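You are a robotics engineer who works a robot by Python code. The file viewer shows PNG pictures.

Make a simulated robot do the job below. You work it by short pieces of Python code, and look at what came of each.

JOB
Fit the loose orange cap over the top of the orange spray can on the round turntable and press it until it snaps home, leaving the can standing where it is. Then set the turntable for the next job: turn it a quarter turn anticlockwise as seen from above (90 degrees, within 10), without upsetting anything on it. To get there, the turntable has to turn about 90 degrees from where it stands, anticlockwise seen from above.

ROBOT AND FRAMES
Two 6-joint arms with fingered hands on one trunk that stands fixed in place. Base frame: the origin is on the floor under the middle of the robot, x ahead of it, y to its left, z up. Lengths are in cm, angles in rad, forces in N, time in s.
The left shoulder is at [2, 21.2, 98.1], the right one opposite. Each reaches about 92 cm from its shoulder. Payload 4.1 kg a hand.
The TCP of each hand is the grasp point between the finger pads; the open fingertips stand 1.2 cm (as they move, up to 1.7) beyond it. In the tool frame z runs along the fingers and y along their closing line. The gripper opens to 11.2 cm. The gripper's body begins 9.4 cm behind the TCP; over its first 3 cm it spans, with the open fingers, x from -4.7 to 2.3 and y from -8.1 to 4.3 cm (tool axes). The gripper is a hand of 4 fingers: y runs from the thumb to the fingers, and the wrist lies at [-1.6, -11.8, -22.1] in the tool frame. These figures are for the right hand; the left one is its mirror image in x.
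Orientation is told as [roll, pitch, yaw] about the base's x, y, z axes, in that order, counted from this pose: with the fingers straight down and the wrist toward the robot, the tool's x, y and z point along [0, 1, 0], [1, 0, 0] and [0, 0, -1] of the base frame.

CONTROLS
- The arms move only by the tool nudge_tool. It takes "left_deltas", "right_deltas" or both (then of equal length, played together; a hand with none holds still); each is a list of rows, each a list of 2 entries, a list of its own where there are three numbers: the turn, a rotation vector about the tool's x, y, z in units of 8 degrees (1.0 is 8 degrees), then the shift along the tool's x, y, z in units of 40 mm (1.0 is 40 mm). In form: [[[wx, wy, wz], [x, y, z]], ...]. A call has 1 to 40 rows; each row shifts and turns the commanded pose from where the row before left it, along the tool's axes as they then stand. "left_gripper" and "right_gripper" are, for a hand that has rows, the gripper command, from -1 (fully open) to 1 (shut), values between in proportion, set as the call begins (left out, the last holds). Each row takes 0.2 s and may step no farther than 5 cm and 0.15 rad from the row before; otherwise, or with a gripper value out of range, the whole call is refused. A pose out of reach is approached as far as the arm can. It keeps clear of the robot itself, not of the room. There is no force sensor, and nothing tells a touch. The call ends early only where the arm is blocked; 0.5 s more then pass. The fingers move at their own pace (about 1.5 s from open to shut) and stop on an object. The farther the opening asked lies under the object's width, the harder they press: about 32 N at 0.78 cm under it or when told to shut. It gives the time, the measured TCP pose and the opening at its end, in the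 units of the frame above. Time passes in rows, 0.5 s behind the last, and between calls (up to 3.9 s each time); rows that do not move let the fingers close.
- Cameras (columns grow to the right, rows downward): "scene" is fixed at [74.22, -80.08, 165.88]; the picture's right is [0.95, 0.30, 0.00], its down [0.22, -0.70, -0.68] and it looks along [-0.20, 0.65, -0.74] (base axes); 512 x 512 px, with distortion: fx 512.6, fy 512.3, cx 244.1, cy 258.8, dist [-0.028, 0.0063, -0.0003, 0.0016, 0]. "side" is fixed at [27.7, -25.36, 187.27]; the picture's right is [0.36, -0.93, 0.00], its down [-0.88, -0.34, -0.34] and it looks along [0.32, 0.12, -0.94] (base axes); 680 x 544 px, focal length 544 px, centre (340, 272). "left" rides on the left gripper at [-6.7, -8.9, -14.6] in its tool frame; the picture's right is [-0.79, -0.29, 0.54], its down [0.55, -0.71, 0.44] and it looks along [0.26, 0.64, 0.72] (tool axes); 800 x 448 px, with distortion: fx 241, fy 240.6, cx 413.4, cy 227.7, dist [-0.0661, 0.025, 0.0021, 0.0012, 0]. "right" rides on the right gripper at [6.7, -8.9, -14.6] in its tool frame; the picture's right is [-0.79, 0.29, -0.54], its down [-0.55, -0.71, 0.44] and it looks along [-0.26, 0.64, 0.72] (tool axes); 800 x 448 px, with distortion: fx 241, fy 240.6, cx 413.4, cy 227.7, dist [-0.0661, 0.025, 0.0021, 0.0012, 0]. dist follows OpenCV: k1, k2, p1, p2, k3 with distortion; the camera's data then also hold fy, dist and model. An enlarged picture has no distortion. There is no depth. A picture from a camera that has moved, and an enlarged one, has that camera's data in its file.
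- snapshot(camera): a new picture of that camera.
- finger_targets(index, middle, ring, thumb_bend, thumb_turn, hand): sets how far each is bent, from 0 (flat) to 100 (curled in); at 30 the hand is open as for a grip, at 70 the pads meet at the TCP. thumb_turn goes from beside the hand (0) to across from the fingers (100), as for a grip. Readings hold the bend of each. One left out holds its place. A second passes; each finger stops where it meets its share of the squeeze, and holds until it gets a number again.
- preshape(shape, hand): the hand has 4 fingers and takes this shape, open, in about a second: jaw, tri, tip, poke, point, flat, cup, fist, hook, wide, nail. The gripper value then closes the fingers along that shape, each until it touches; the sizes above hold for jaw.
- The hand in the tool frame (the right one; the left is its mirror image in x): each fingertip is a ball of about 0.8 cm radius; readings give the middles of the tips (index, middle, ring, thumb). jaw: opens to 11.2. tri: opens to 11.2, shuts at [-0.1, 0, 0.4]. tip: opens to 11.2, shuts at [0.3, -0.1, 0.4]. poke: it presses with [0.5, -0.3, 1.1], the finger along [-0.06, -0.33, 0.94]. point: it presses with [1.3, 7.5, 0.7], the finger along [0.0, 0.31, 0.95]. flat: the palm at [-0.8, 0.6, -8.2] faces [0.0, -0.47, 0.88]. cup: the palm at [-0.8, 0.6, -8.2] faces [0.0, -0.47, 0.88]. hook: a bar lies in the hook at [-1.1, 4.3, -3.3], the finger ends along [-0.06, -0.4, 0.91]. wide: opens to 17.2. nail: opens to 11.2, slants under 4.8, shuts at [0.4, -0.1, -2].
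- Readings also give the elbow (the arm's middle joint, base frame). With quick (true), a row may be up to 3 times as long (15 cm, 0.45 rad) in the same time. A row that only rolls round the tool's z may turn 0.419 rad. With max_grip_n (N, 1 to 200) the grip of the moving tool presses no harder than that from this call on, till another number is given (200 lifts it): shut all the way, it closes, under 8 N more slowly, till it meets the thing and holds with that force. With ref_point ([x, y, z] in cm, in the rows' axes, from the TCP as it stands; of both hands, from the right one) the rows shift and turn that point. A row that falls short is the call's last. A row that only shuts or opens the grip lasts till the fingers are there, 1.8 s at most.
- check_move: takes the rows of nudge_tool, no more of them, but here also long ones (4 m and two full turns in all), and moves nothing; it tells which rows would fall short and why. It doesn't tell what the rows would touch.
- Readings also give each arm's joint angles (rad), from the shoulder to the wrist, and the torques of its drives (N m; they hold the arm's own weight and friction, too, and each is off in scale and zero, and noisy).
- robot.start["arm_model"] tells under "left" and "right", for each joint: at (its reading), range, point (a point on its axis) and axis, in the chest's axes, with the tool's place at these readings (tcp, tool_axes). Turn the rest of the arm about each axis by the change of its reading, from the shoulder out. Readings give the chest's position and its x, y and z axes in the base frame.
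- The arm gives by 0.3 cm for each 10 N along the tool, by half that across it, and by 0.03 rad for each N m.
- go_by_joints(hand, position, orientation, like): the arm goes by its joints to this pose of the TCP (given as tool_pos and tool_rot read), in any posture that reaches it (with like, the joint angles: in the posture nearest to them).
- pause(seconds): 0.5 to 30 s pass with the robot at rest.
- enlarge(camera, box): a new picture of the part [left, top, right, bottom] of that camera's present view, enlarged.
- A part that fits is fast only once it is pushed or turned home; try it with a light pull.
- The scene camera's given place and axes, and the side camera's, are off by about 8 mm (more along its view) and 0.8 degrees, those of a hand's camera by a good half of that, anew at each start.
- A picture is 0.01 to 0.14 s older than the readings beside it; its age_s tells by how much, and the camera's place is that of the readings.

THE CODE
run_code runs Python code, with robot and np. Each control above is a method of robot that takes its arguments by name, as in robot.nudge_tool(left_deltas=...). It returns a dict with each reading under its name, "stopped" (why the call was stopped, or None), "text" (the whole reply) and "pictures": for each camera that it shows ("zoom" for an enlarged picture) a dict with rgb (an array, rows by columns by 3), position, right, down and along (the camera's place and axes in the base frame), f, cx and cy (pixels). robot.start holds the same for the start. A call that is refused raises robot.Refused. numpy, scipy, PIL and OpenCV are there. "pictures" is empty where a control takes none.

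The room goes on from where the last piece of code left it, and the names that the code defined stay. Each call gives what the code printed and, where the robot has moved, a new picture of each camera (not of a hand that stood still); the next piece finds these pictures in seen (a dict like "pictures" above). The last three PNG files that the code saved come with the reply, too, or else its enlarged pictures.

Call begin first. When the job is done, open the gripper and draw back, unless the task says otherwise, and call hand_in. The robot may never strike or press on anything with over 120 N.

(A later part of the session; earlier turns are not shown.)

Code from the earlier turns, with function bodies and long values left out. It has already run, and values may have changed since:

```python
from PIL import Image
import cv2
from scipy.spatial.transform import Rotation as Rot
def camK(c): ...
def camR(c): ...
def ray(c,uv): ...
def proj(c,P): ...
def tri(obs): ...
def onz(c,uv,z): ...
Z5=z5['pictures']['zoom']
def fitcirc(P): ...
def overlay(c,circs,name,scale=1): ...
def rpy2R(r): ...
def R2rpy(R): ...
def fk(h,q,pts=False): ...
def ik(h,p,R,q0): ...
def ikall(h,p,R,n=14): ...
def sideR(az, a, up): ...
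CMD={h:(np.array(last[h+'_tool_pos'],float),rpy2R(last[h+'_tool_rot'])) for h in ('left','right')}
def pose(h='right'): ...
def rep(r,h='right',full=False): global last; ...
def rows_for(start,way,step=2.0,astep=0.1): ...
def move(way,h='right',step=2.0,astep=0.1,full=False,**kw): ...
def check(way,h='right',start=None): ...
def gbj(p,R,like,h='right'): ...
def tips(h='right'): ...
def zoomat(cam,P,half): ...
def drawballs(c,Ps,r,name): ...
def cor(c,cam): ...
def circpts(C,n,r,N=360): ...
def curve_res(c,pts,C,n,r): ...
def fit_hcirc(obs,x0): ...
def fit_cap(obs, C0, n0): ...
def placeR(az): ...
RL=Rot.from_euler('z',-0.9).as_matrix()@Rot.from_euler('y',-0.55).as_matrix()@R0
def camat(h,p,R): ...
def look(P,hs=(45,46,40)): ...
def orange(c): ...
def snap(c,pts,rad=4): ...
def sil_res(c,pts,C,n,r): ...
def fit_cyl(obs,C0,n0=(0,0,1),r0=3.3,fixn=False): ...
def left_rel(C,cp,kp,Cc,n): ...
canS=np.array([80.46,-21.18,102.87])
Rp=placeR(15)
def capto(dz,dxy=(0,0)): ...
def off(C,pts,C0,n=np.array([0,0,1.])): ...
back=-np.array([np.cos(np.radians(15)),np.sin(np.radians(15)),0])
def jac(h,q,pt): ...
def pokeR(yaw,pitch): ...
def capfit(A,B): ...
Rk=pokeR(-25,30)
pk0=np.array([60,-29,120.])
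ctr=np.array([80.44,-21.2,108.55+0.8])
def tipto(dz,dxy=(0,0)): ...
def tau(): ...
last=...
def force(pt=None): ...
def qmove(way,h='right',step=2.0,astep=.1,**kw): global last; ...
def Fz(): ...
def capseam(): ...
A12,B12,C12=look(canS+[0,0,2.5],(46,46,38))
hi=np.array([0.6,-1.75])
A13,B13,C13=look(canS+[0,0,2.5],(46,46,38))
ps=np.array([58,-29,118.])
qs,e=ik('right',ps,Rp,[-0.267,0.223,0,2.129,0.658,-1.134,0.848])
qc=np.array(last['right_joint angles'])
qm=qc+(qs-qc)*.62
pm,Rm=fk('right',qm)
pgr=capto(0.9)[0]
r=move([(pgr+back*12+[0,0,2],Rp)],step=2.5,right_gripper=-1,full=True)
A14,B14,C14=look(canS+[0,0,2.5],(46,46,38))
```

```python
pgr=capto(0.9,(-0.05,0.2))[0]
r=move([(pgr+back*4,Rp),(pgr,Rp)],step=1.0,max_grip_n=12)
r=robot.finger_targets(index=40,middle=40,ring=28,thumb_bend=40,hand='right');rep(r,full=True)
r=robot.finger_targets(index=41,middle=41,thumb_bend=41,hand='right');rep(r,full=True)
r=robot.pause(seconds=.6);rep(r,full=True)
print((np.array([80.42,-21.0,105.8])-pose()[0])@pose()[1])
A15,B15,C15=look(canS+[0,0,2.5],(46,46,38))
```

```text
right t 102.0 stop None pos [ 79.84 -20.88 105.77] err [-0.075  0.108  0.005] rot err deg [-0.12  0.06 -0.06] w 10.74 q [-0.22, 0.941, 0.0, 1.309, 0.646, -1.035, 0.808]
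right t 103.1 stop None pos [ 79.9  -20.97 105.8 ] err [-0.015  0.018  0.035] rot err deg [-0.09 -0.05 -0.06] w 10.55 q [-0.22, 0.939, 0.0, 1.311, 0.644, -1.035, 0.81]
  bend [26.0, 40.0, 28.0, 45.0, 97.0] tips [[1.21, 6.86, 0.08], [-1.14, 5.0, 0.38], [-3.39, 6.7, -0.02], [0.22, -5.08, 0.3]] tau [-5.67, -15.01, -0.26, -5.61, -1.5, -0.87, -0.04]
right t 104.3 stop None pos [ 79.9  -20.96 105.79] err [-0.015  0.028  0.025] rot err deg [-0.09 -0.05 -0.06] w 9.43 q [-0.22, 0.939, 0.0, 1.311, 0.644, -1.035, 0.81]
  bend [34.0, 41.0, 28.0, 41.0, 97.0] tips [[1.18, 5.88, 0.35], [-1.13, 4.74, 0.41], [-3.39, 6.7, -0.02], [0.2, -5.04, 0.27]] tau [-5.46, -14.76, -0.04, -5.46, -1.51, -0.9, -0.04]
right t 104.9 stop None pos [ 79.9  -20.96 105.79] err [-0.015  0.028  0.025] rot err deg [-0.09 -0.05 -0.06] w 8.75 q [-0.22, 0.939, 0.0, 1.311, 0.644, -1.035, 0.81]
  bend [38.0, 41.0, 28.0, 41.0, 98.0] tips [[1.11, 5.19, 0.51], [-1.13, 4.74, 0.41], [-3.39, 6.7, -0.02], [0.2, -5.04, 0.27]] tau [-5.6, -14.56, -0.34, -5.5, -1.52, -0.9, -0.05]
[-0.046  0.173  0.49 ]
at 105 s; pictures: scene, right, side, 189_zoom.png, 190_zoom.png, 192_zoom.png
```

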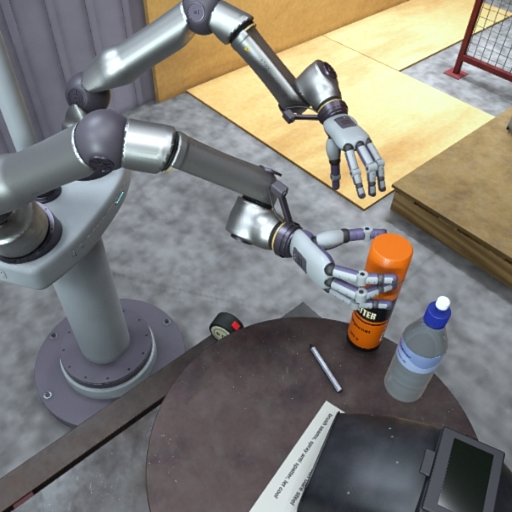

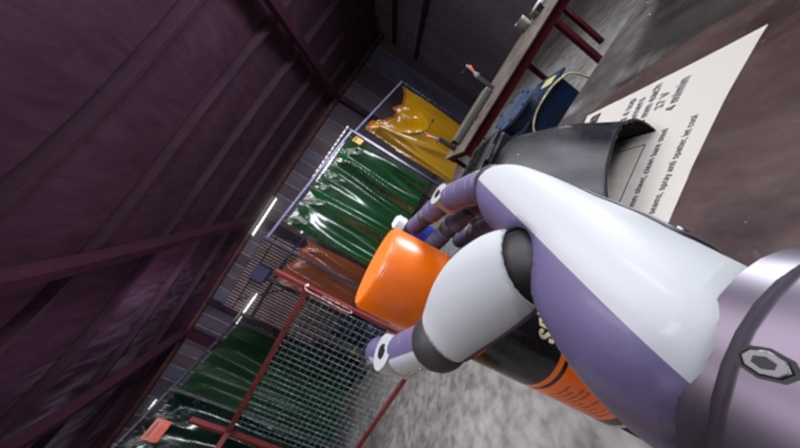

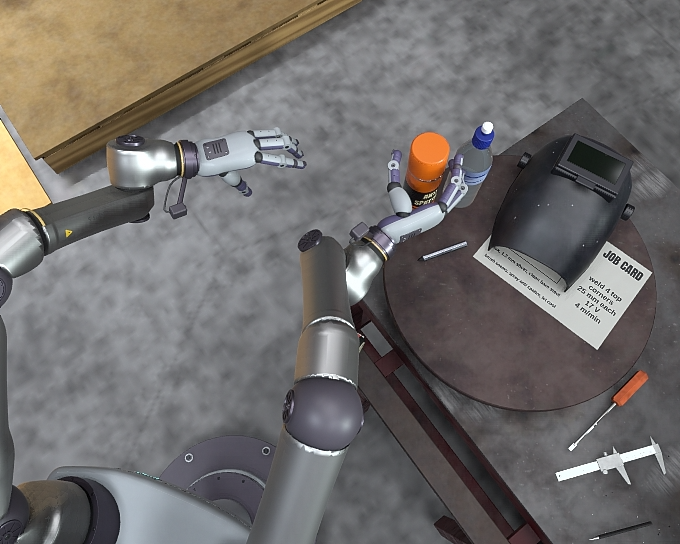

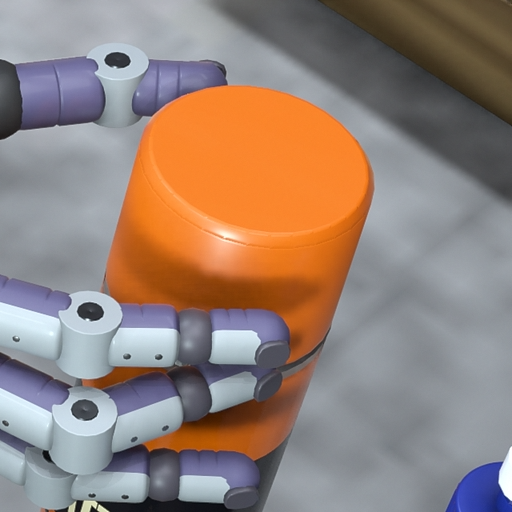

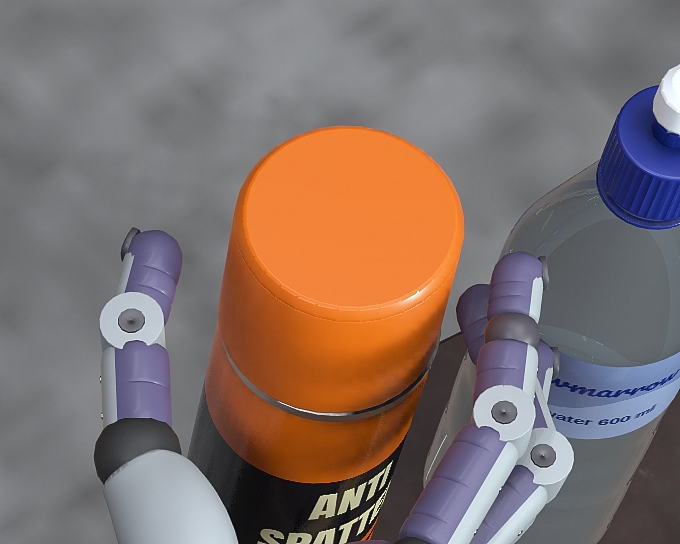

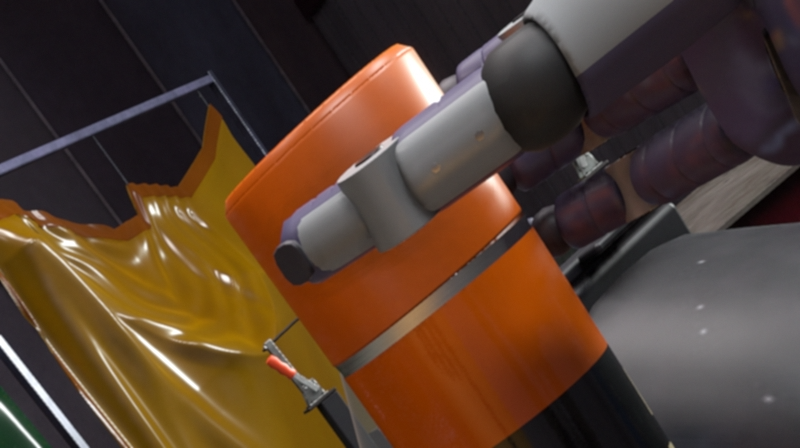

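```python
r=robot.pause(seconds=.6)
r=robot.finger_targets(index=60,middle=60,thumb_bend=60,hand='right');rep(r,full=True)
r=robot.pause(seconds=1);rep(r,full=True)
T0=tau()
ims=[look(canS+[0,0,2.5],(46,46,38))]
for dz in (.3,.7):
    r=move([(pgr+[0,0,dz],Rp)],step=.15,full=True);print(Fz())
    ims.append(look(canS+[0,0,2.5],(46,46,38)))
Image.fromarray(np.hstack([i[0]['rgb'] for i in ims])).save('a.png');Image.fromarray(np.hstack([i[1]['rgb'][:,100:600] for i in ims])).save('b.png');Image.fromarray(np.hstack([i[2]['rgb'][:,150:650] for i in ims])).save('c.png')
```

```text
right t 106.5 stop None pos [ 79.88 -20.97 105.78] err [-0.035  0.018  0.015] rot err deg [-0.12  0.06 -0.06] w 6.66 q [-0.22, 0.937, 0.0, 1.312, 0.644, -1.035, 0.808]
  bend [44.0, 43.0, 28.0, 42.0, 98.0] tips [[1.02, 4.27, 0.43], [-1.15, 4.45, 0.61], [-3.39, 6.7, -0.02], [0.38, -3.81, 0.52]] tau [-6.22, -15.18, -0.07, -5.51, -1.59, -0.82, -0.02]
right t 107.5 stop None pos [ 79.88 -20.97 105.78] err [-0.035  0.018  0.015] rot err deg [-0.12  0.06 -0.06] w 6.63 q [-0.22, 0.937, 0.0, 1.312, 0.646, -1.035, 0.808]
  bend [44.0, 43.0, 28.0, 43.0, 98.0] tips [[1.02, 4.27, 0.43], [-1.15, 4.45, 0.61], [-3.39, 6.7, -0.02], [0.38, -3.81, 0.52]] tau [-5.95, -15.18, 0.02, -5.72, -1.69, -0.88, 0.02]
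right t 108.2 stop None pos [ 79.91 -21.14 105.97] err [-0.005 -0.152 -0.095] rot err deg [ 0.08  0.17 -0.  ] w 6.63 q [-0.22, 0.934, 0.0, 1.304, 0.651, -1.023, 0.799]
  bend [44.0, 43.0, 28.0, 43.0, 99.0] tips [[1.02, 4.27, 0.43], [-1.15, 4.45, 0.61], [-3.39, 6.7, -0.02], [0.25, -3.79, 0.52]] tau [-6.31, -17.21, -0.1, -7.14, -2.33, -1.51, 0.1]
-2.840049658682954
right t 109.2 stop None pos [ 79.74 -20.94 106.44] err [-0.175  0.048 -0.025] rot err deg [ 0.04  0.1  -0.06] w 6.63 q [-0.223, 0.929, 0.0, 1.309, 0.654, -1.025, 0.798]
  bend [44.0, 43.0, 28.0, 43.0, 99.0] tips [[1.02, 4.27, 0.43], [-1.15, 4.45, 0.61], [-3.39, 6.7, -0.02], [0.25, -3.79, 0.52]] tau [-6.45, -17.24, -0.25, -6.79, -2.24, -1.47, 0.1]
-2.7114211623472637
at 109 s; pictures: scene, right, side, a.png, b.png, c.png
```

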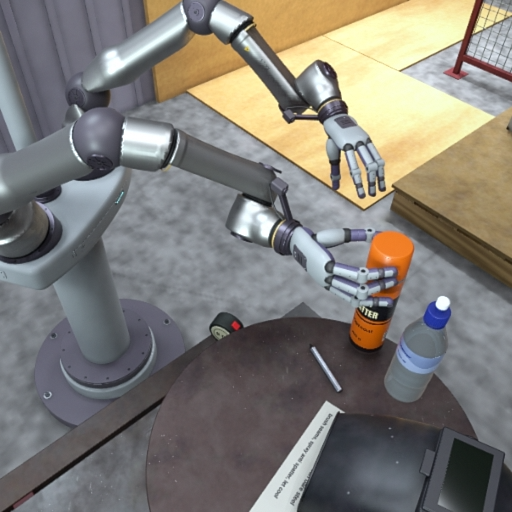

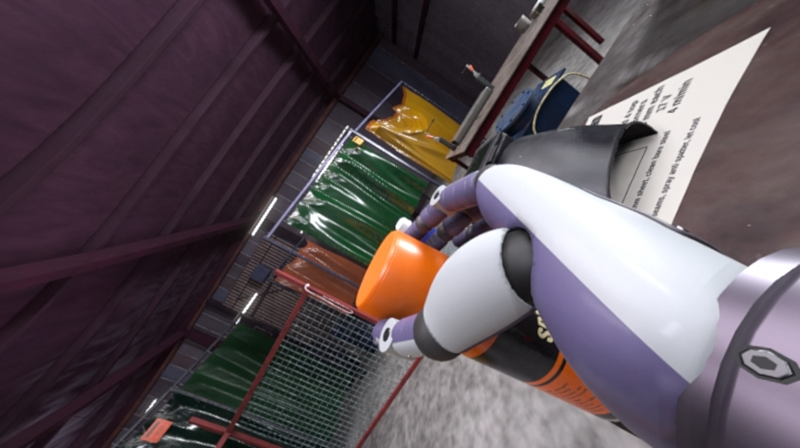

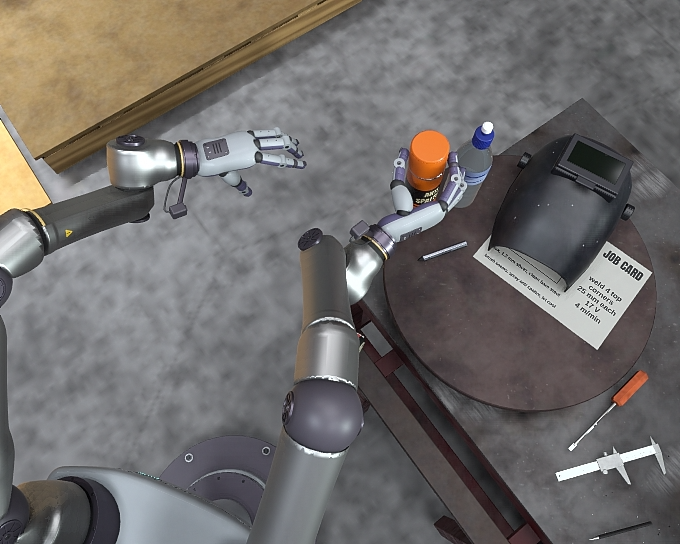

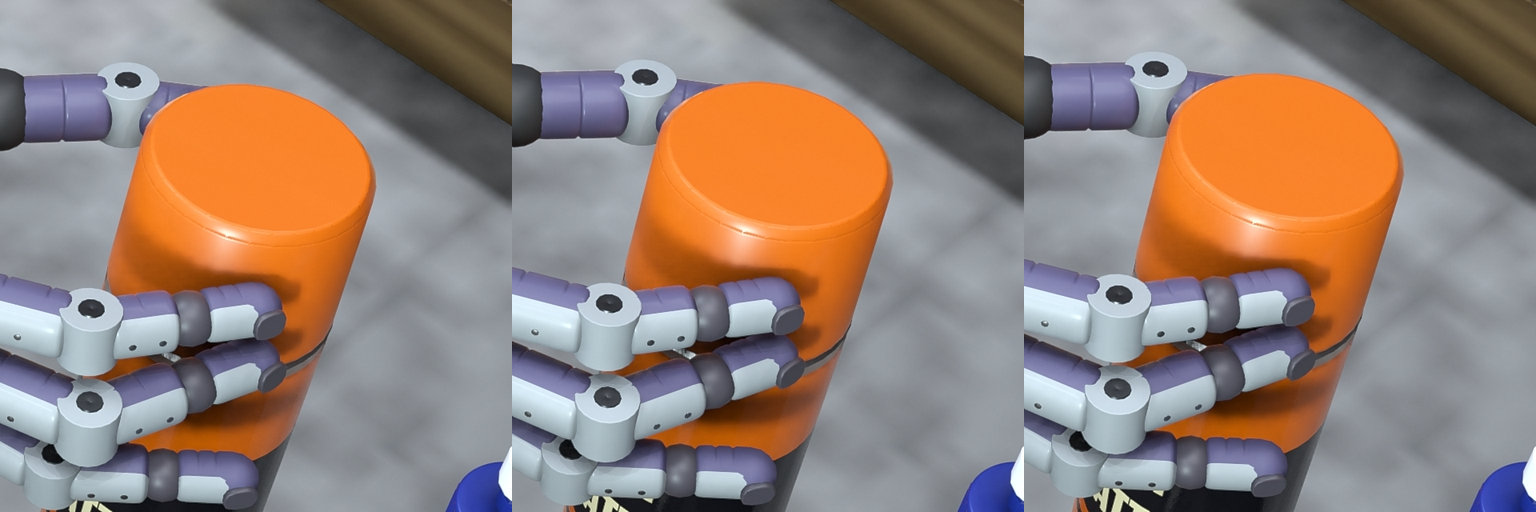

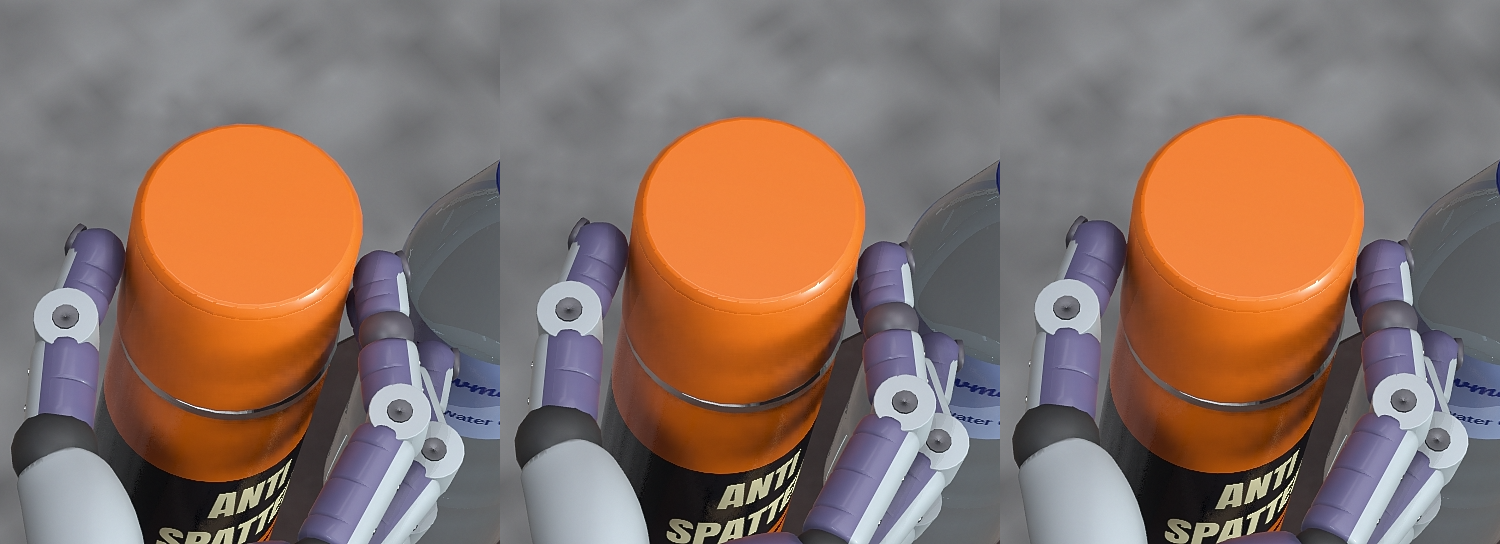

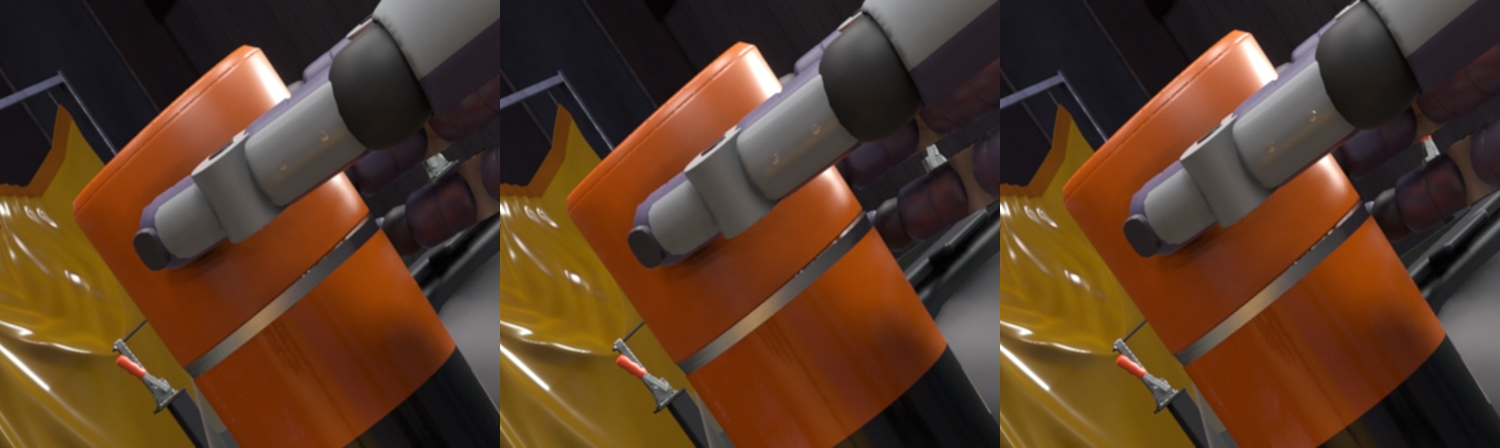

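```python
r=move([(pgr+[0,-0.1,0.2],Rp),(pgr+[0,-0.15,-0.1],Rp)],step=.15,full=True);print(Fz())
r=robot.pause(seconds=.5);rep(r);print(Fz())
c1=cor(zoomat('scene',[80.5,-21.2,87],45),'scene')
r=robot.finger_targets(index=28,middle=28,thumb_bend=28,hand='right');rep(r,full=True)
r=robot.pause(seconds=1.0);rep(r,full=True)
c2=cor(zoomat('scene',[80.5,-21.2,87],45),'scene')
Image.fromarray(np.hstack([overlay(c,[(80.46,-21.18,83.1,3.25)],None) for c in (c1,c2)])).save('a.png')
```

```text
right t 111.0 stop None pos [ 79.94 -21.27 105.83] err [ 0.025 -0.132  0.165] rot err deg [-0.09 -0.05 -0.12] w 6.63 q [-0.216, 0.939, 0.0, 1.311, 0.641, -1.035, 0.812]
  bend [44.0, 43.0, 28.0, 43.0, 98.0] tips [[1.02, 4.27, 0.43], [-1.15, 4.45, 0.61], [-3.39, 6.7, -0.02], [0.19, -3.73, 0.51]] tau [-5.55, -13.66, -0.17, -5.06, -1.41, -0.65, -0.01]
1.915910875756988
right t 111.5 stop None pos [ 79.94 -21.25 105.8 ] err [ 0.025 -0.112  0.135] rot err deg [-0.22 -0.03 -0.12] w 6.62 q [-0.216, 0.939, 0.0, 1.311, 0.639, -1.035, 0.81]
2.7647319422448704
right t 112.8 stop None pos [ 79.87 -21.17 105.67] err [-0.045 -0.032  0.005] rot err deg [ 0.    0.03 -0.12] w 9.63 q [-0.216, 0.939, 0.0, 1.311, 0.641, -1.033, 0.812]
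  bend [37.0, 29.0, 28.0, 33.0, 98.0] tips [[1.15, 5.35, 0.5], [-1.1, 6.57, 0.65], [-3.39, 6.7, -0.02], [-0.13, -5.67, 0.33]] tau [-5.75, -14.53, -0.03, -5.38, -1.58, -0.97, 0.01]
right t 113.8 stop None pos [ 79.87 -21.18 105.65] err [-0.045 -0.042 -0.015] rot err deg [ 0.    0.03 -0.12] w 10.83 q [-0.216, 0.941, 0.0, 1.311, 0.641, -1.035, 0.813]
  bend [35.0, 28.0, 28.0, 26.0, 97.0] tips [[1.17, 5.59, 0.51], [-1.11, 6.79, 0.4], [-3.39, 6.7, -0.02], [-0.16, -6.52, 0.14]] tau [-5.72, -15.16, -0.29, -5.37, -1.49, -0.93, -0.07]
at 114 s; pictures: scene, right, side, a.png
```

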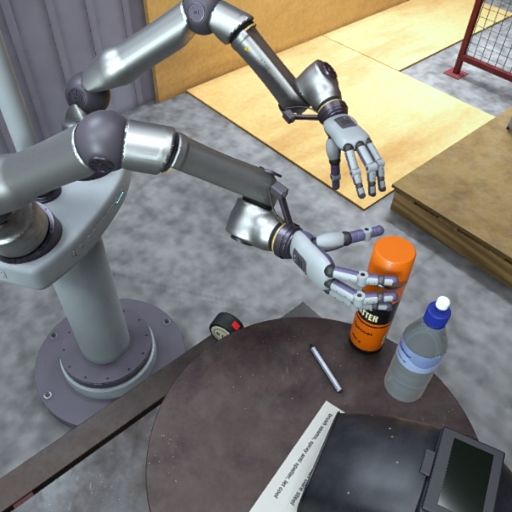

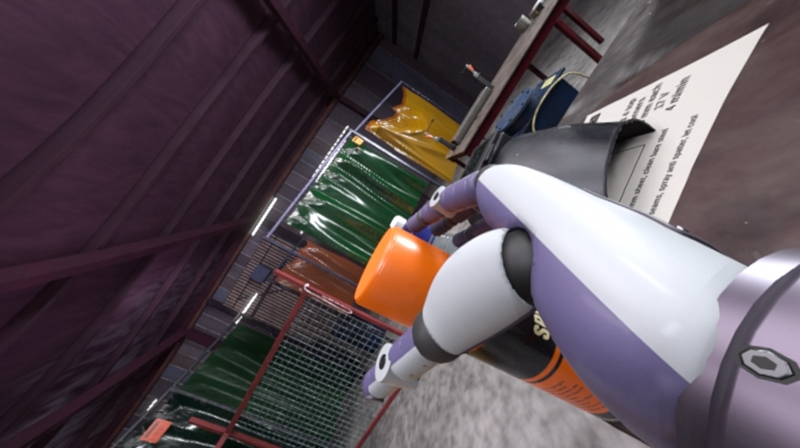

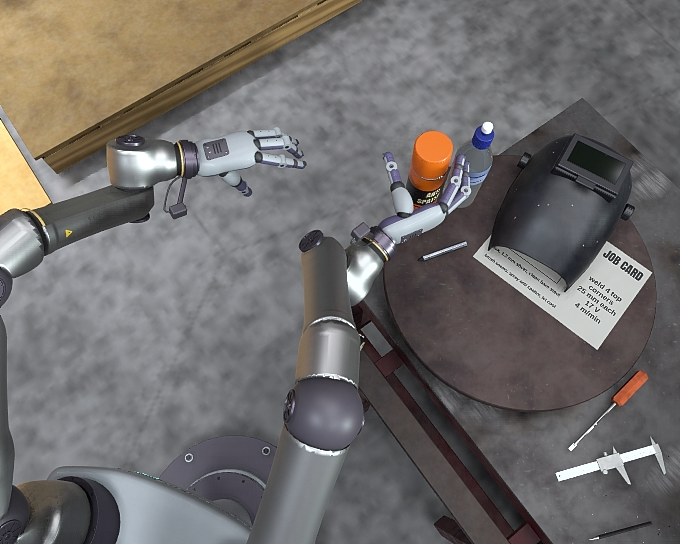

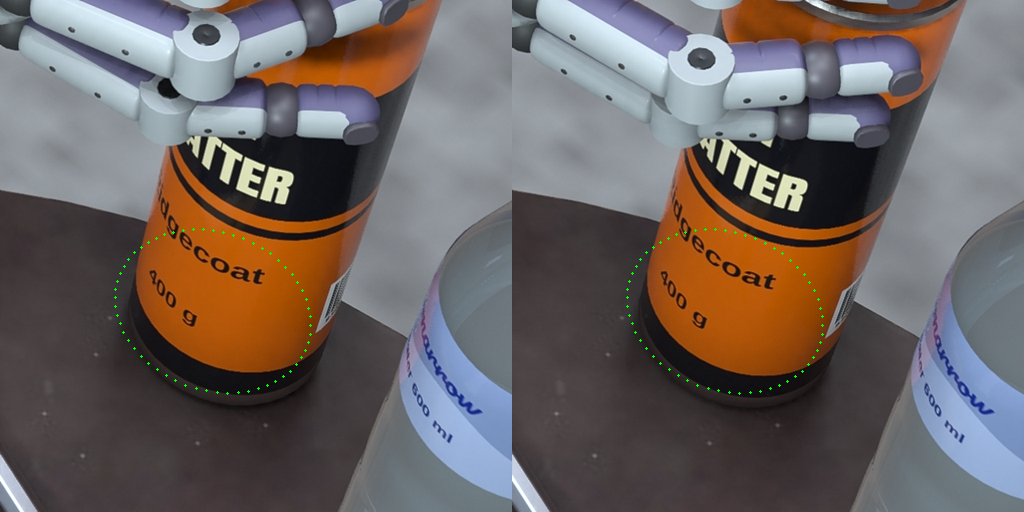

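```python
p,R=CMD['right'];side_=np.array([np.sin(np.radians(15)),-np.cos(np.radians(15)),0])
r=move([(p+side_*.6+back*1.5,R),(p+side_*.6+back*7,R),(p+back*15+[0,0,6],R)],step=1.2,right_gripper=None) if False else move([(p+side_*.6+back*1.5,R),(p+side_*.6+back*7,R),(p+back*15+[0,0,6],R)],step=1.2)
PC=np.array([76.29,-45.67,83.1]);RAD=24.0
def cpt(th,rad=RAD,dz=0): return PC+[rad*np.cos(np.radians(th)),rad*np.sin(np.radians(th)),0.8+dz]
tipT=np.array([0.54,-0.04,0.37])
for pitch in (10,20,30):
  for y0,y1 in ((15,0),(10,-5),(25,5),(-40,-60)):
    for q in ikall('right',cpt(150)-pokeR(y0,pitch)@tipT,pokeR(y0,pitch),8):
        qs_=[q];sm=[];ok=True
        for s in np.linspace(0,1,10):
            Rr=pokeR(y0+(y1-y0)*s,pitch);qq,e=ik('right',cpt(150+92*s)-Rr@tipT,Rr,qs_[-1]);qs_.append(qq);ok&=e<.05
            sm.append(np.linalg.svd(jac('right',qq,tipT))[1][-1])
        print(pitch,y0,y1,ok,'smin',round(min(sm),3),q.round(2),qs_[-1].round(2))
```

```text
right t 117.5 stop None pos [ 65.28 -24.89 111.72] err [-0.147  0.131  0.055] rot err deg [ 0.    0.03 -0.12] w 11.86 q [-0.264, 0.527, 0.0, 1.946, 0.625, -1.234, 0.929]
10 15 0 False smin 0.0 [ 0.25  0.47  0.    2.08 -0.57 -0.22 -0.05] [ 0.82  1.14  0.    0.34 -2.64 -0.9   2.01]
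10 15 0 False smin 0.0 [ 0.29  0.5   0.    1.76  0.94  0.18 -1.57] [ 0.64  1.15  0.    0.16  0.29  0.98 -0.84]
10 10 -5 False smin 0.0 [ 0.27  0.49  0.    1.79  1.03  0.1  -1.59] [ 0.62  1.15  0.    0.17  0.23  0.93 -0.74]
10 10 -5 False smin 0.0 [ 0.2   0.48  0.    2.03 -0.18 -0.19 -0.34] [ 0.81  1.14  0.    0.33 -2.7  -0.86  2.12]
10 25 5 False smin 0.0 [ 0.32  0.53  0.    1.68  0.83  0.36 -1.59] [ 0.65  1.15  0.    0.15  0.35  1.02 -0.93]
10 25 5 False smin 0.0 [ 0.37  0.49  0.    2.08 -1.26 -0.31  0.41] [ 0.83  1.14  0.    0.35 -2.59 -0.94  1.91]
10 -40 -60 True smin 0.059 [ 0.14  0.53  0.    2.25 -2.21  0.82  2.51] [ 0.49  0.89  0.    1.13 -1.45  0.6   1.55]
10 -40 -60 True smin 0.064 [ 0.02  0.57  0.    1.83  1.42 -0.73 -1.18] [ 0.57  0.96  0.    0.61  2.27 -0.72 -2.33]
20 15 0 True smin 0.039 [ 0.31  0.48  0.    2.19 -0.57 -0.51 -0.11] [ 0.83  0.97  0.    0.86 -2.13 -0.63  1.47]
20 15 0 True smin 0.03 [ 0.48  0.51  0.    1.83  1.75  0.4  -2.49] [ 0.7   1.07  0.    0.34  0.56  0.83 -1.07]
20 10 -5 True smin 0.042 [ 0.27  0.48  0.    2.19 -0.35 -0.52 -0.23] [ 0.8   0.91  0.    1.03 -1.97 -0.48  1.34]
20 10 -5 True smin 0.057 [ 0.49  0.5   0.    1.89  2.03  0.4  -2.73] [ 0.68  0.98  0.    0.57  0.57  0.65 -1.07]
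20 25 5 True smin 0.014 [ 0.42  0.5   0.    2.15 -1.04 -0.54  0.15] [ 0.86  1.11  0.    0.54 -2.29 -0.84  1.63]
20 25 5 False smin 0.0 [ 0.46  0.54  0.    1.71  1.35  0.5  -2.19] [ 0.71  1.17  0.    0.1   0.56  1.   -1.07]
20 -40 -60 True smin 0.09 [ 0.15  0.58  0.    2.33 -2.4   1.06  2.7 ] [ 0.54  0.85  0.    1.34 -2.01  0.63  2.09]
20 -40 -60 True smin 0.074 [-0.05  0.61  0.    1.97  1.13 -0.92 -0.82] [ 0.51  0.9   0.    0.84  1.8  -0.6  -1.84]
30 15 0 True smin 0.06 [ 0.59  0.55  0.    1.92  2.01  0.68 -2.85] [ 0.77  0.99  0.    0.57  0.97  0.72 -1.47]
30 15 0 True smin 0.061 [ 0.39  0.52  0.    2.27 -0.62 -0.81 -0.16] [ 0.83  0.92  0.    1.11 -1.58 -0.63  0.91]
30 10 -5 True smin 0.068 [ 0.34  0.52  0.    2.29 -0.44 -0.83 -0.23] [ 0.79  0.87  0.    1.23 -1.35 -0.54  0.73]
30 10 -5 True smin 0.068 [ 0.59  0.55  0.    2.    2.2   0.7  -3.  ] [ 0.76  0.93  0.    0.72  1.05  0.58 -1.53]
30 25 5 True smin 0.05 [ 0.48  0.54  0.    2.2  -0.99 -0.79  0.02] [ 0.86  0.99  0.    0.94 -1.78 -0.74  1.09]
30 25 5 True smin 0.035 [ 0.58  0.58  0.    1.77  1.64  0.71 -2.55] [ 0.78  1.09  0.    0.33  0.89  0.89 -1.37]
30 -40 -60 True smin 0.123 [ 0.16  0.66  0.    2.4  -2.52  1.34  2.83] [ 0.56  0.85  0.    1.44 -2.36  0.78  2.41]
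30 -40 -60 True smin 0.084 [-0.09  0.69  0.    2.07  0.95 -1.17 -0.58] [ 0.46  0.89  0.    1.01  1.29 -0.66 -1.32]
at 117 s; pictures: scene, right, side
```

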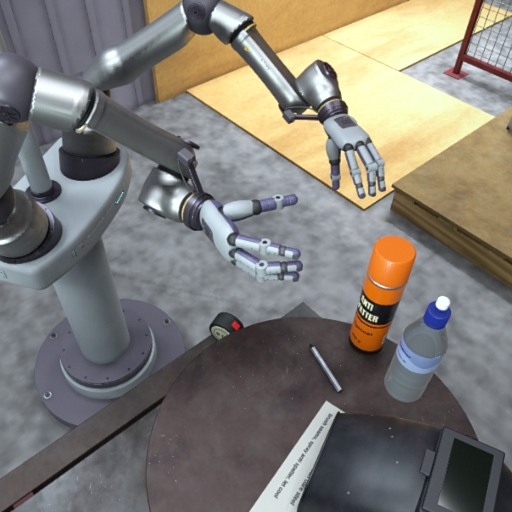

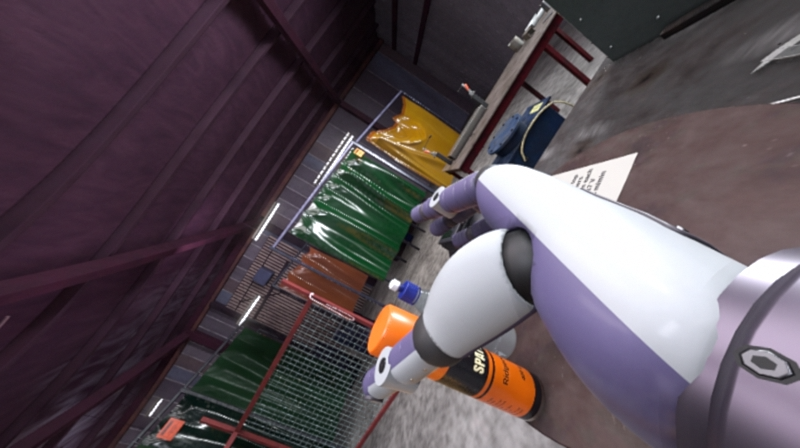

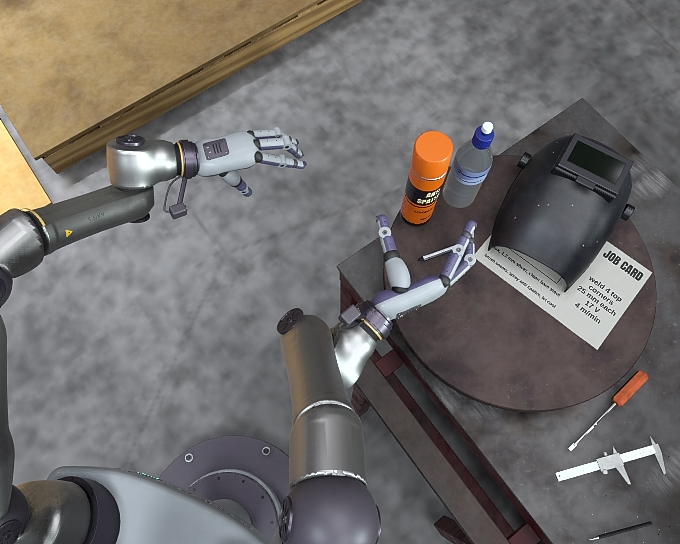

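```python
r=move([(CMD['left'][0]+[-10,6,6],RL)],'left',step=2.5)
r=robot.preshape(shape='poke',hand='right');rep(r)
def strokeR(th): return pokeR(10-15*(th-150)/92,30)
def strk(th,dz,rad=RAD): return (cpt(th,rad,dz)-strokeR(th)@tipT,strokeR(th))
def rotP(P,a): return PC+Rot.from_euler('z',a,degrees=True).apply(np.array(P)-PC)
q=[0.34,0.52,0,2.29,-0.44,-0.83,-0.23]
for th in (150,180,210,242):
    q,e=ik('right',*strk(th,0),q);p,R,P=fk('right',q,True)
    a5=P[4];
    # forearm end: foot of the J6 point on the J5 axis
    q2=np.array(q);q2[4]+=np.pi;Pm=(fk('right',q2,True)[2][5]+P[5])/2
    pts=np.array([P[3]+(Pm-P[3])*s for s in np.linspace(0,1,8)]+[P[5],p+R@[6.7,-8.9,-14.6],p])
    cn=rotP([80.8,-21.8,83.1],th-150)
    print(th,'dist to can axis',np.linalg.norm(pts[:,:2]-cn[:2],axis=1).round(0),'z',pts[:,2].round(0))
qa,e=ik('right',*strk(150,9),[0.34,0.52,0,2.29,-0.44,-0.83,-0.23]);print(qa,e)
qc,_=ik('right',*CMD['right'],last['right_joint angles'])
way=[fk('right',qc+(qa-qc)*s) for s in np.linspace(0,1,9)[1:]]
print([w[0].round(0) for w in way]);check(way)
REF=cor(robot.snapshot(camera='side')['pictures']['side'],'side')
```

```text
left t 119.1 stop None pos [ 61.54  11.37 103.28] err [-0.168  0.126  0.075] rot err deg [-0.26  0.05 -0.01] w 11.17 q [0.045, 0.471, 0.0, 1.85, -1.667, -0.628, 0.864]
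right t 120.7 stop None pos [ 65.28 -24.89 111.72] err [-0.147  0.131  0.055] rot err deg [ 0.    0.03 -0.12] w 0.0 q [-0.264, 0.529, 0.0, 1.946, 0.625, -1.234, 0.929]
150 dist to can axis [61. 59. 57. 55. 53. 52. 50. 48. 49. 42. 28.] z [124. 121. 117. 113. 110. 106. 102.  99.  97.  92.  84.]
180 dist to can axis [54. 52. 51. 49. 48. 46. 44. 43. 46. 36. 28.] z [123. 120. 116. 112. 109. 105. 101.  98.  97.  92.  84.]
210 dist to can axis [43. 41. 40. 38. 37. 36. 35. 34. 38. 28. 28.] z [119. 116. 113. 109. 106. 103.  99.  96.  97.  92.  84.]
242 dist to can axis [29. 27. 26. 24. 23. 23. 22. 23. 27. 18. 28.] z [110. 108. 106. 103. 101.  98.  96.  94.  97.  92.  84.]
[ 0.254  0.307  0.     2.26  -0.451 -0.593 -0.117] 4.146153579735646e-14
[array([ 66., -26., 110.]), array([ 66., -26., 108.]), array([ 65., -27., 106.]), array([ 64., -28., 104.]), array([ 63., -29., 101.]), array([ 61., -31.,  98.]), array([ 58., -32.,  96.]), array([ 55., -34.,  93.])]
every row is in reach
right fingertips at the last pose, as now bent (base frame): [[56.1, -33.5, 93.1], [53.4, -35.7, 95.0], [52.3, -37.5, 95.8], [53.3, -33.4, 97.0]]
at 121 s; pictures: scene, right, left, side
```

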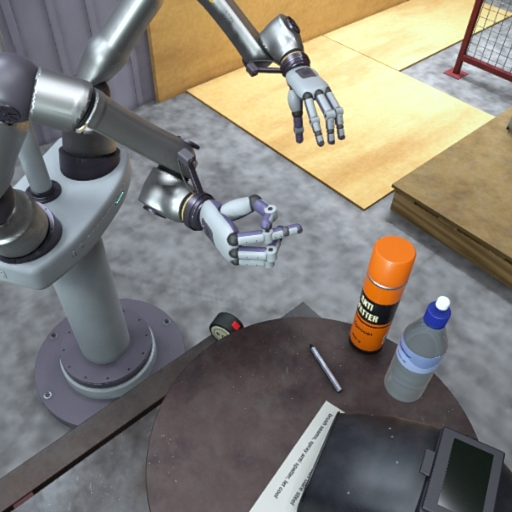

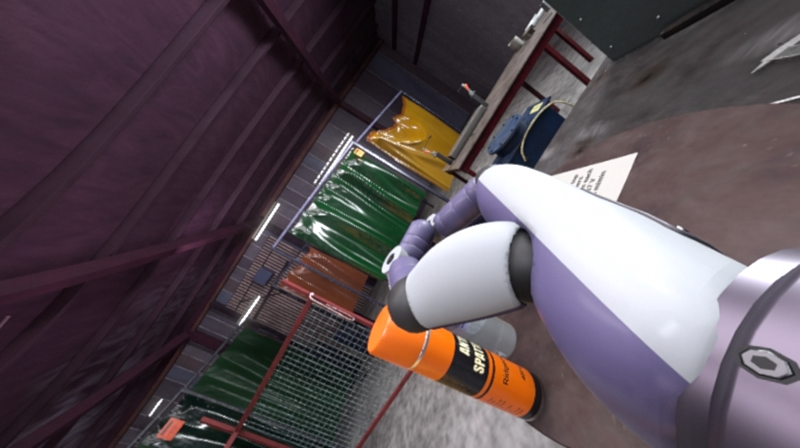

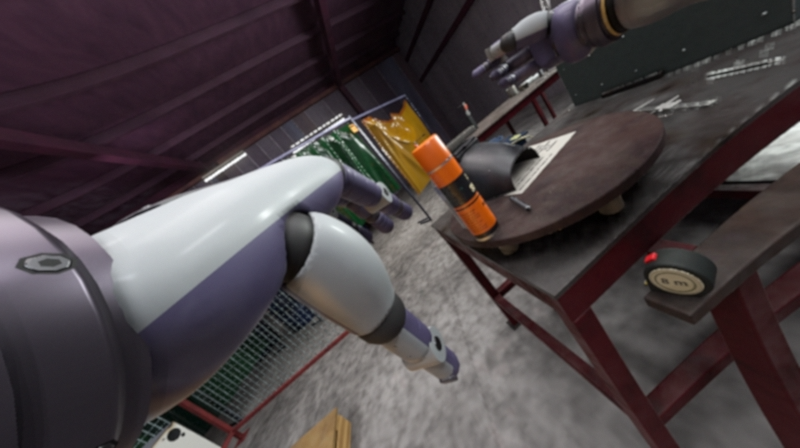

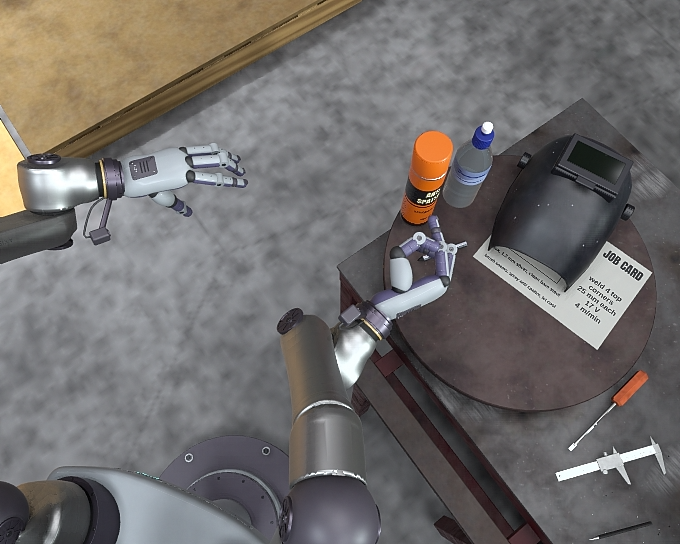

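```python
zb=robot.enlarge(camera='left',box=[420,110,700,270])
r=move(way,step=2,astep=.09)
tipT=np.array(last['right_fingertips'][0]);print(tipT)
r=move([strk(150,1.0)],step=1.2,full=True)
T0=[]
for i in range(2):
    last=robot.pause(seconds=.5);T0.append(tau())
T0=np.mean(T0,0)
for dz in (0.4,0,-0.4,-0.8,-1.1):
    qmove([strk(150,dz)],step=.2);print(dz,tips()[0]-cpt(150),Fz().round(1))
    if Fz()>10: break
dzp=dz
```

```text
right t 126.0 stop None pos [ 55.27 -34.24  93.01] err [-0.181 -0.012 -0.23 ] rot err deg [-0.15  0.01  0.06] w 0.0 q [0.257, 0.311, 0.0, 2.265, -0.445, -0.602, -0.127]
[0.55 0.02 0.31]
right t 127.8 stop None pos [ 55.32 -34.26  85.18] err [-0.111 -0.018  0.022] rot err deg [-0.1   0.02  0.08] w 0.0 q [0.328, 0.499, 0.0, 2.297, -0.435, -0.817, -0.225]
  bend [72.0, 91.0, 94.0, 100.0, 100.0] tips [[0.55, 0.02, 0.31], [-1.1, -1.56, -3.38], [-2.68, -2.13, -4.52], [0.62, -0.29, -4.58]] tau [-3.71, -11.17, -0.14, -3.38, -0.48, -1.24, 0.11]
0.4 [-0.081  0.091  0.51 ] 0.2
0 [-0.171  0.051  0.08 ] 0.3
-0.4 [-0.139  0.161 -0.219] 2.0
-0.8 [-0.139  0.152 -0.237] 6.2
-1.1 [-0.099  0.142 -0.257] 9.6
at 132 s; pictures: scene, right, side, 226_zoom.png
```

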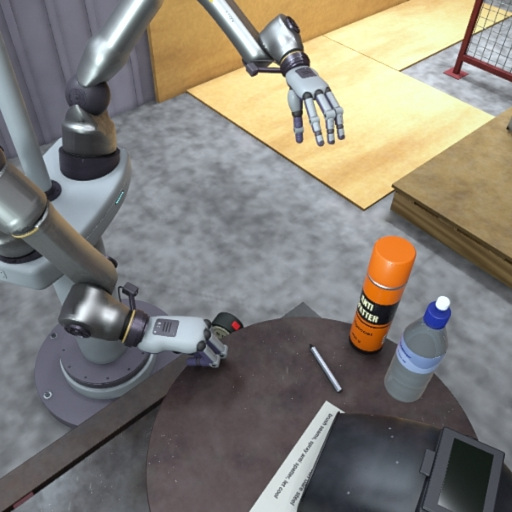

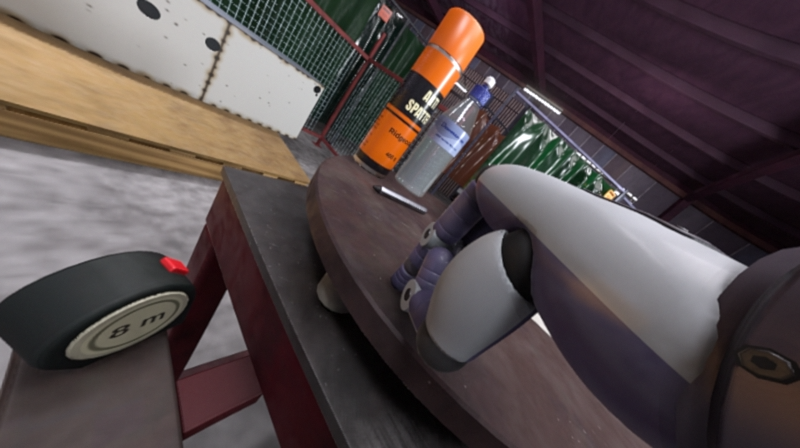

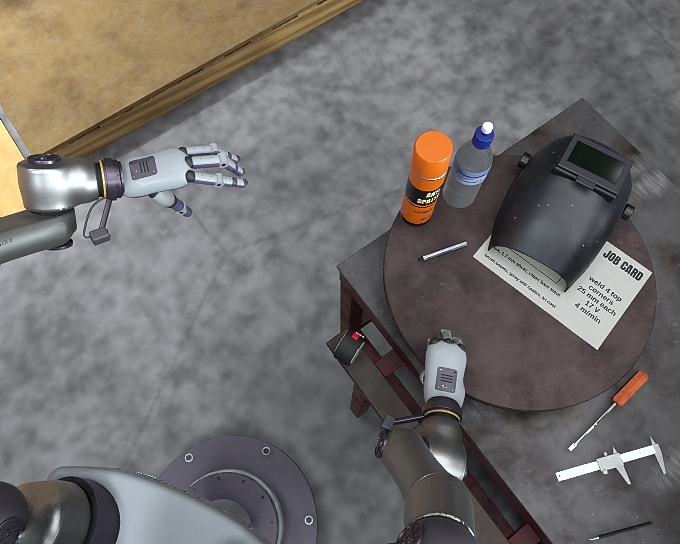

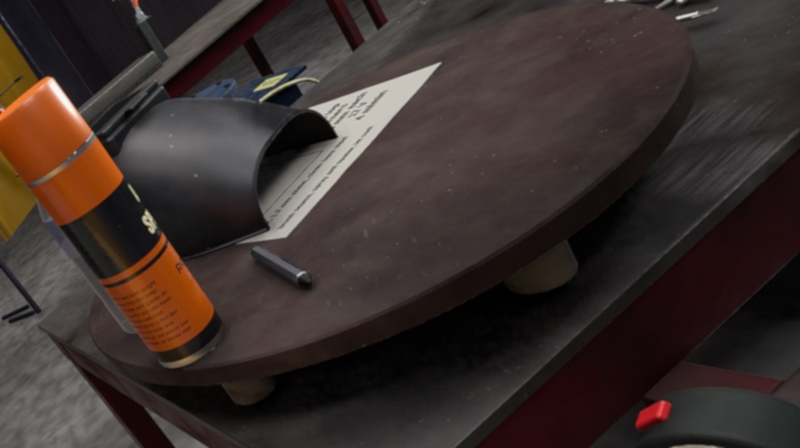

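```python
PC[2]=82.95;dzp=-0.95
def rect(c,z=83.0,N=600,W=30):
    g=np.linspace(-W,W,N);X,Y=np.meshgrid(g,g[::-1])
    P=np.c_[X.ravel()+PC[0],Y.ravel()+PC[1],np.full(N*N,z)]
    Q=(P-c['position'])@camR(c).T
    u=(Q[:,0]/Q[:,2]*c['f']+c['cx']).reshape(N,N);v=(Q[:,1]/Q[:,2]*c['f']+c['cy']).reshape(N,N)
    return cv2.remap(np.ascontiguousarray(c['rgb']),u.astype('f4'),v.astype('f4'),cv2.INTER_LINEAR)
def cardmask(im):
    im=im.astype(float);return cv2.morphologyEx(((im.min(2)>150)&(np.abs(im[...,2]-im[...,0])<12)).astype('u1'),cv2.MORPH_CLOSE,np.ones((7,7),'u1')).astype('f4')
RECT0=rect(cor(Z5,'side'));M0=cardmask(RECT0)
g=np.linspace(-30,30,600);X,Y=np.meshgrid(g,g[::-1]);M0*=((Y<12)&(X>-13)&(X*X+Y*Y<27**2))
def angle(save=None):
    c=cor(robot.enlarge(camera='side',box=[320,90,680,440])['pictures']['zoom'],'side');im=rect(c);M=cardmask(im)
    an=np.arange(-10,130,.5);sc=[(cv2.warpAffine(M0,cv2.getRotationMatrix2D((299.5,299.5),float(a),1),(600,600))*M).sum() for a in an]
    a=an[int(np.argmax(sc))]
    if save: Image.fromarray(np.hstack([cv2.warpAffine(RECT0,cv2.getRotationMatrix2D((299.5,299.5),float(a),1),(600,600)),im])).save(save)
    return a,max(sc)/M0.sum()
print(angle())
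def stroke(th0,th1,dz,vmax=1.5):
    n=int(np.ceil(abs(th1-th0)/vmax*1.5));s=np.linspace(0,1,n+1)[1:];s=3*s**2-2*s**3
    qmove([strk(th0+(th1-th0)*x,dz) for x in s],step=5)
    d=tips()[0]-PC
    print('tip angle',np.degrees(np.arctan2(d[1],d[0]))%360,'r',np.hypot(*d[:2]),'z',d[2]-.8,'tipT',last['right_fingertips'][0],'tau',tau().round(2))
stroke(150,162,dzp,1.2)
print(angle('a.png'))
```

```text
(np.float64(0.0), np.float32(0.99984103))
tip angle 161.68845579301907 r 23.992751810595124 z -0.22710688167731807 tipT [0.57, -0.16, 0.31] tau [-0.07 -6.39  0.1   1.02  2.12 -0.52]
(np.float64(0.0), np.float32(0.99990463))
at 136 s; pictures: scene, right, side, a.png
```

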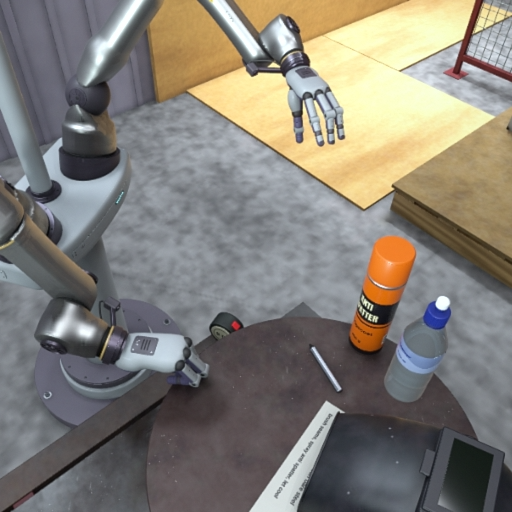

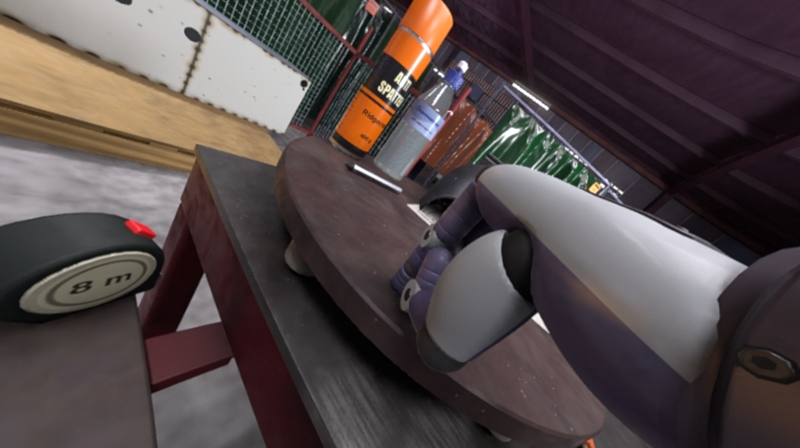

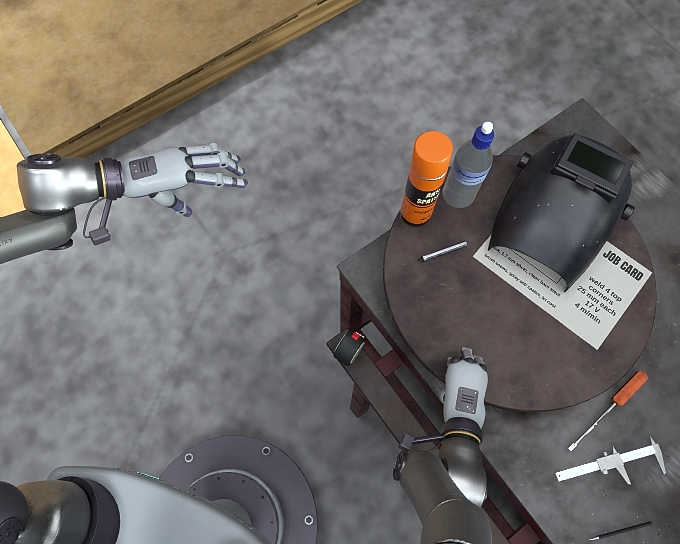

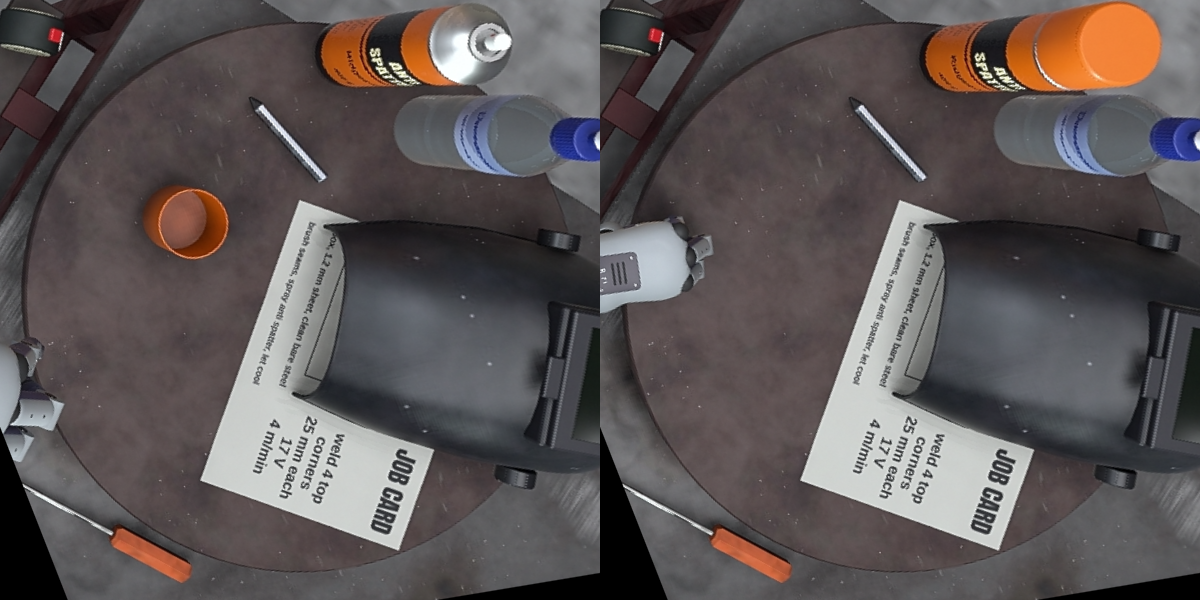

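```python
F=force();print('F on plate',F, 'tangential',F@np.array([-np.sin(np.radians(162)),np.cos(np.radians(162)),0]))
Tl=tau();ql=np.array(last['right_joint angles'])
qmove([strk(161,dzp),strk(161,1.0)],step=.3)
T0=tau();J=jac('right',ql,tipT)[:3];W=np.array([1,1,1.5,4,4,4.]);F=np.linalg.lstsq(J.T*W[:,None],(Tl-T0)*W,rcond=None)[0];print('F',F,(J.T@F-(Tl-T0)))
zr=robot.enlarge(camera='right',box=[200,120,620,448])
zl=robot.enlarge(camera='left',box=[560,160,660,240])
zl2=robot.enlarge(camera='left',box=[460,200,560,280])
```

```text
F on plate [ -5.468  -4.416 -11.737] tangential 5.888945275510682
F [ -4.277  -4.466 -12.472] [ 1.758  0.893  0.135 -0.193 -0.188  0.23 ]
at 138 s; pictures: scene, right, side, 242_zoom.png, 243_zoom.png, 244_zoom.png
```

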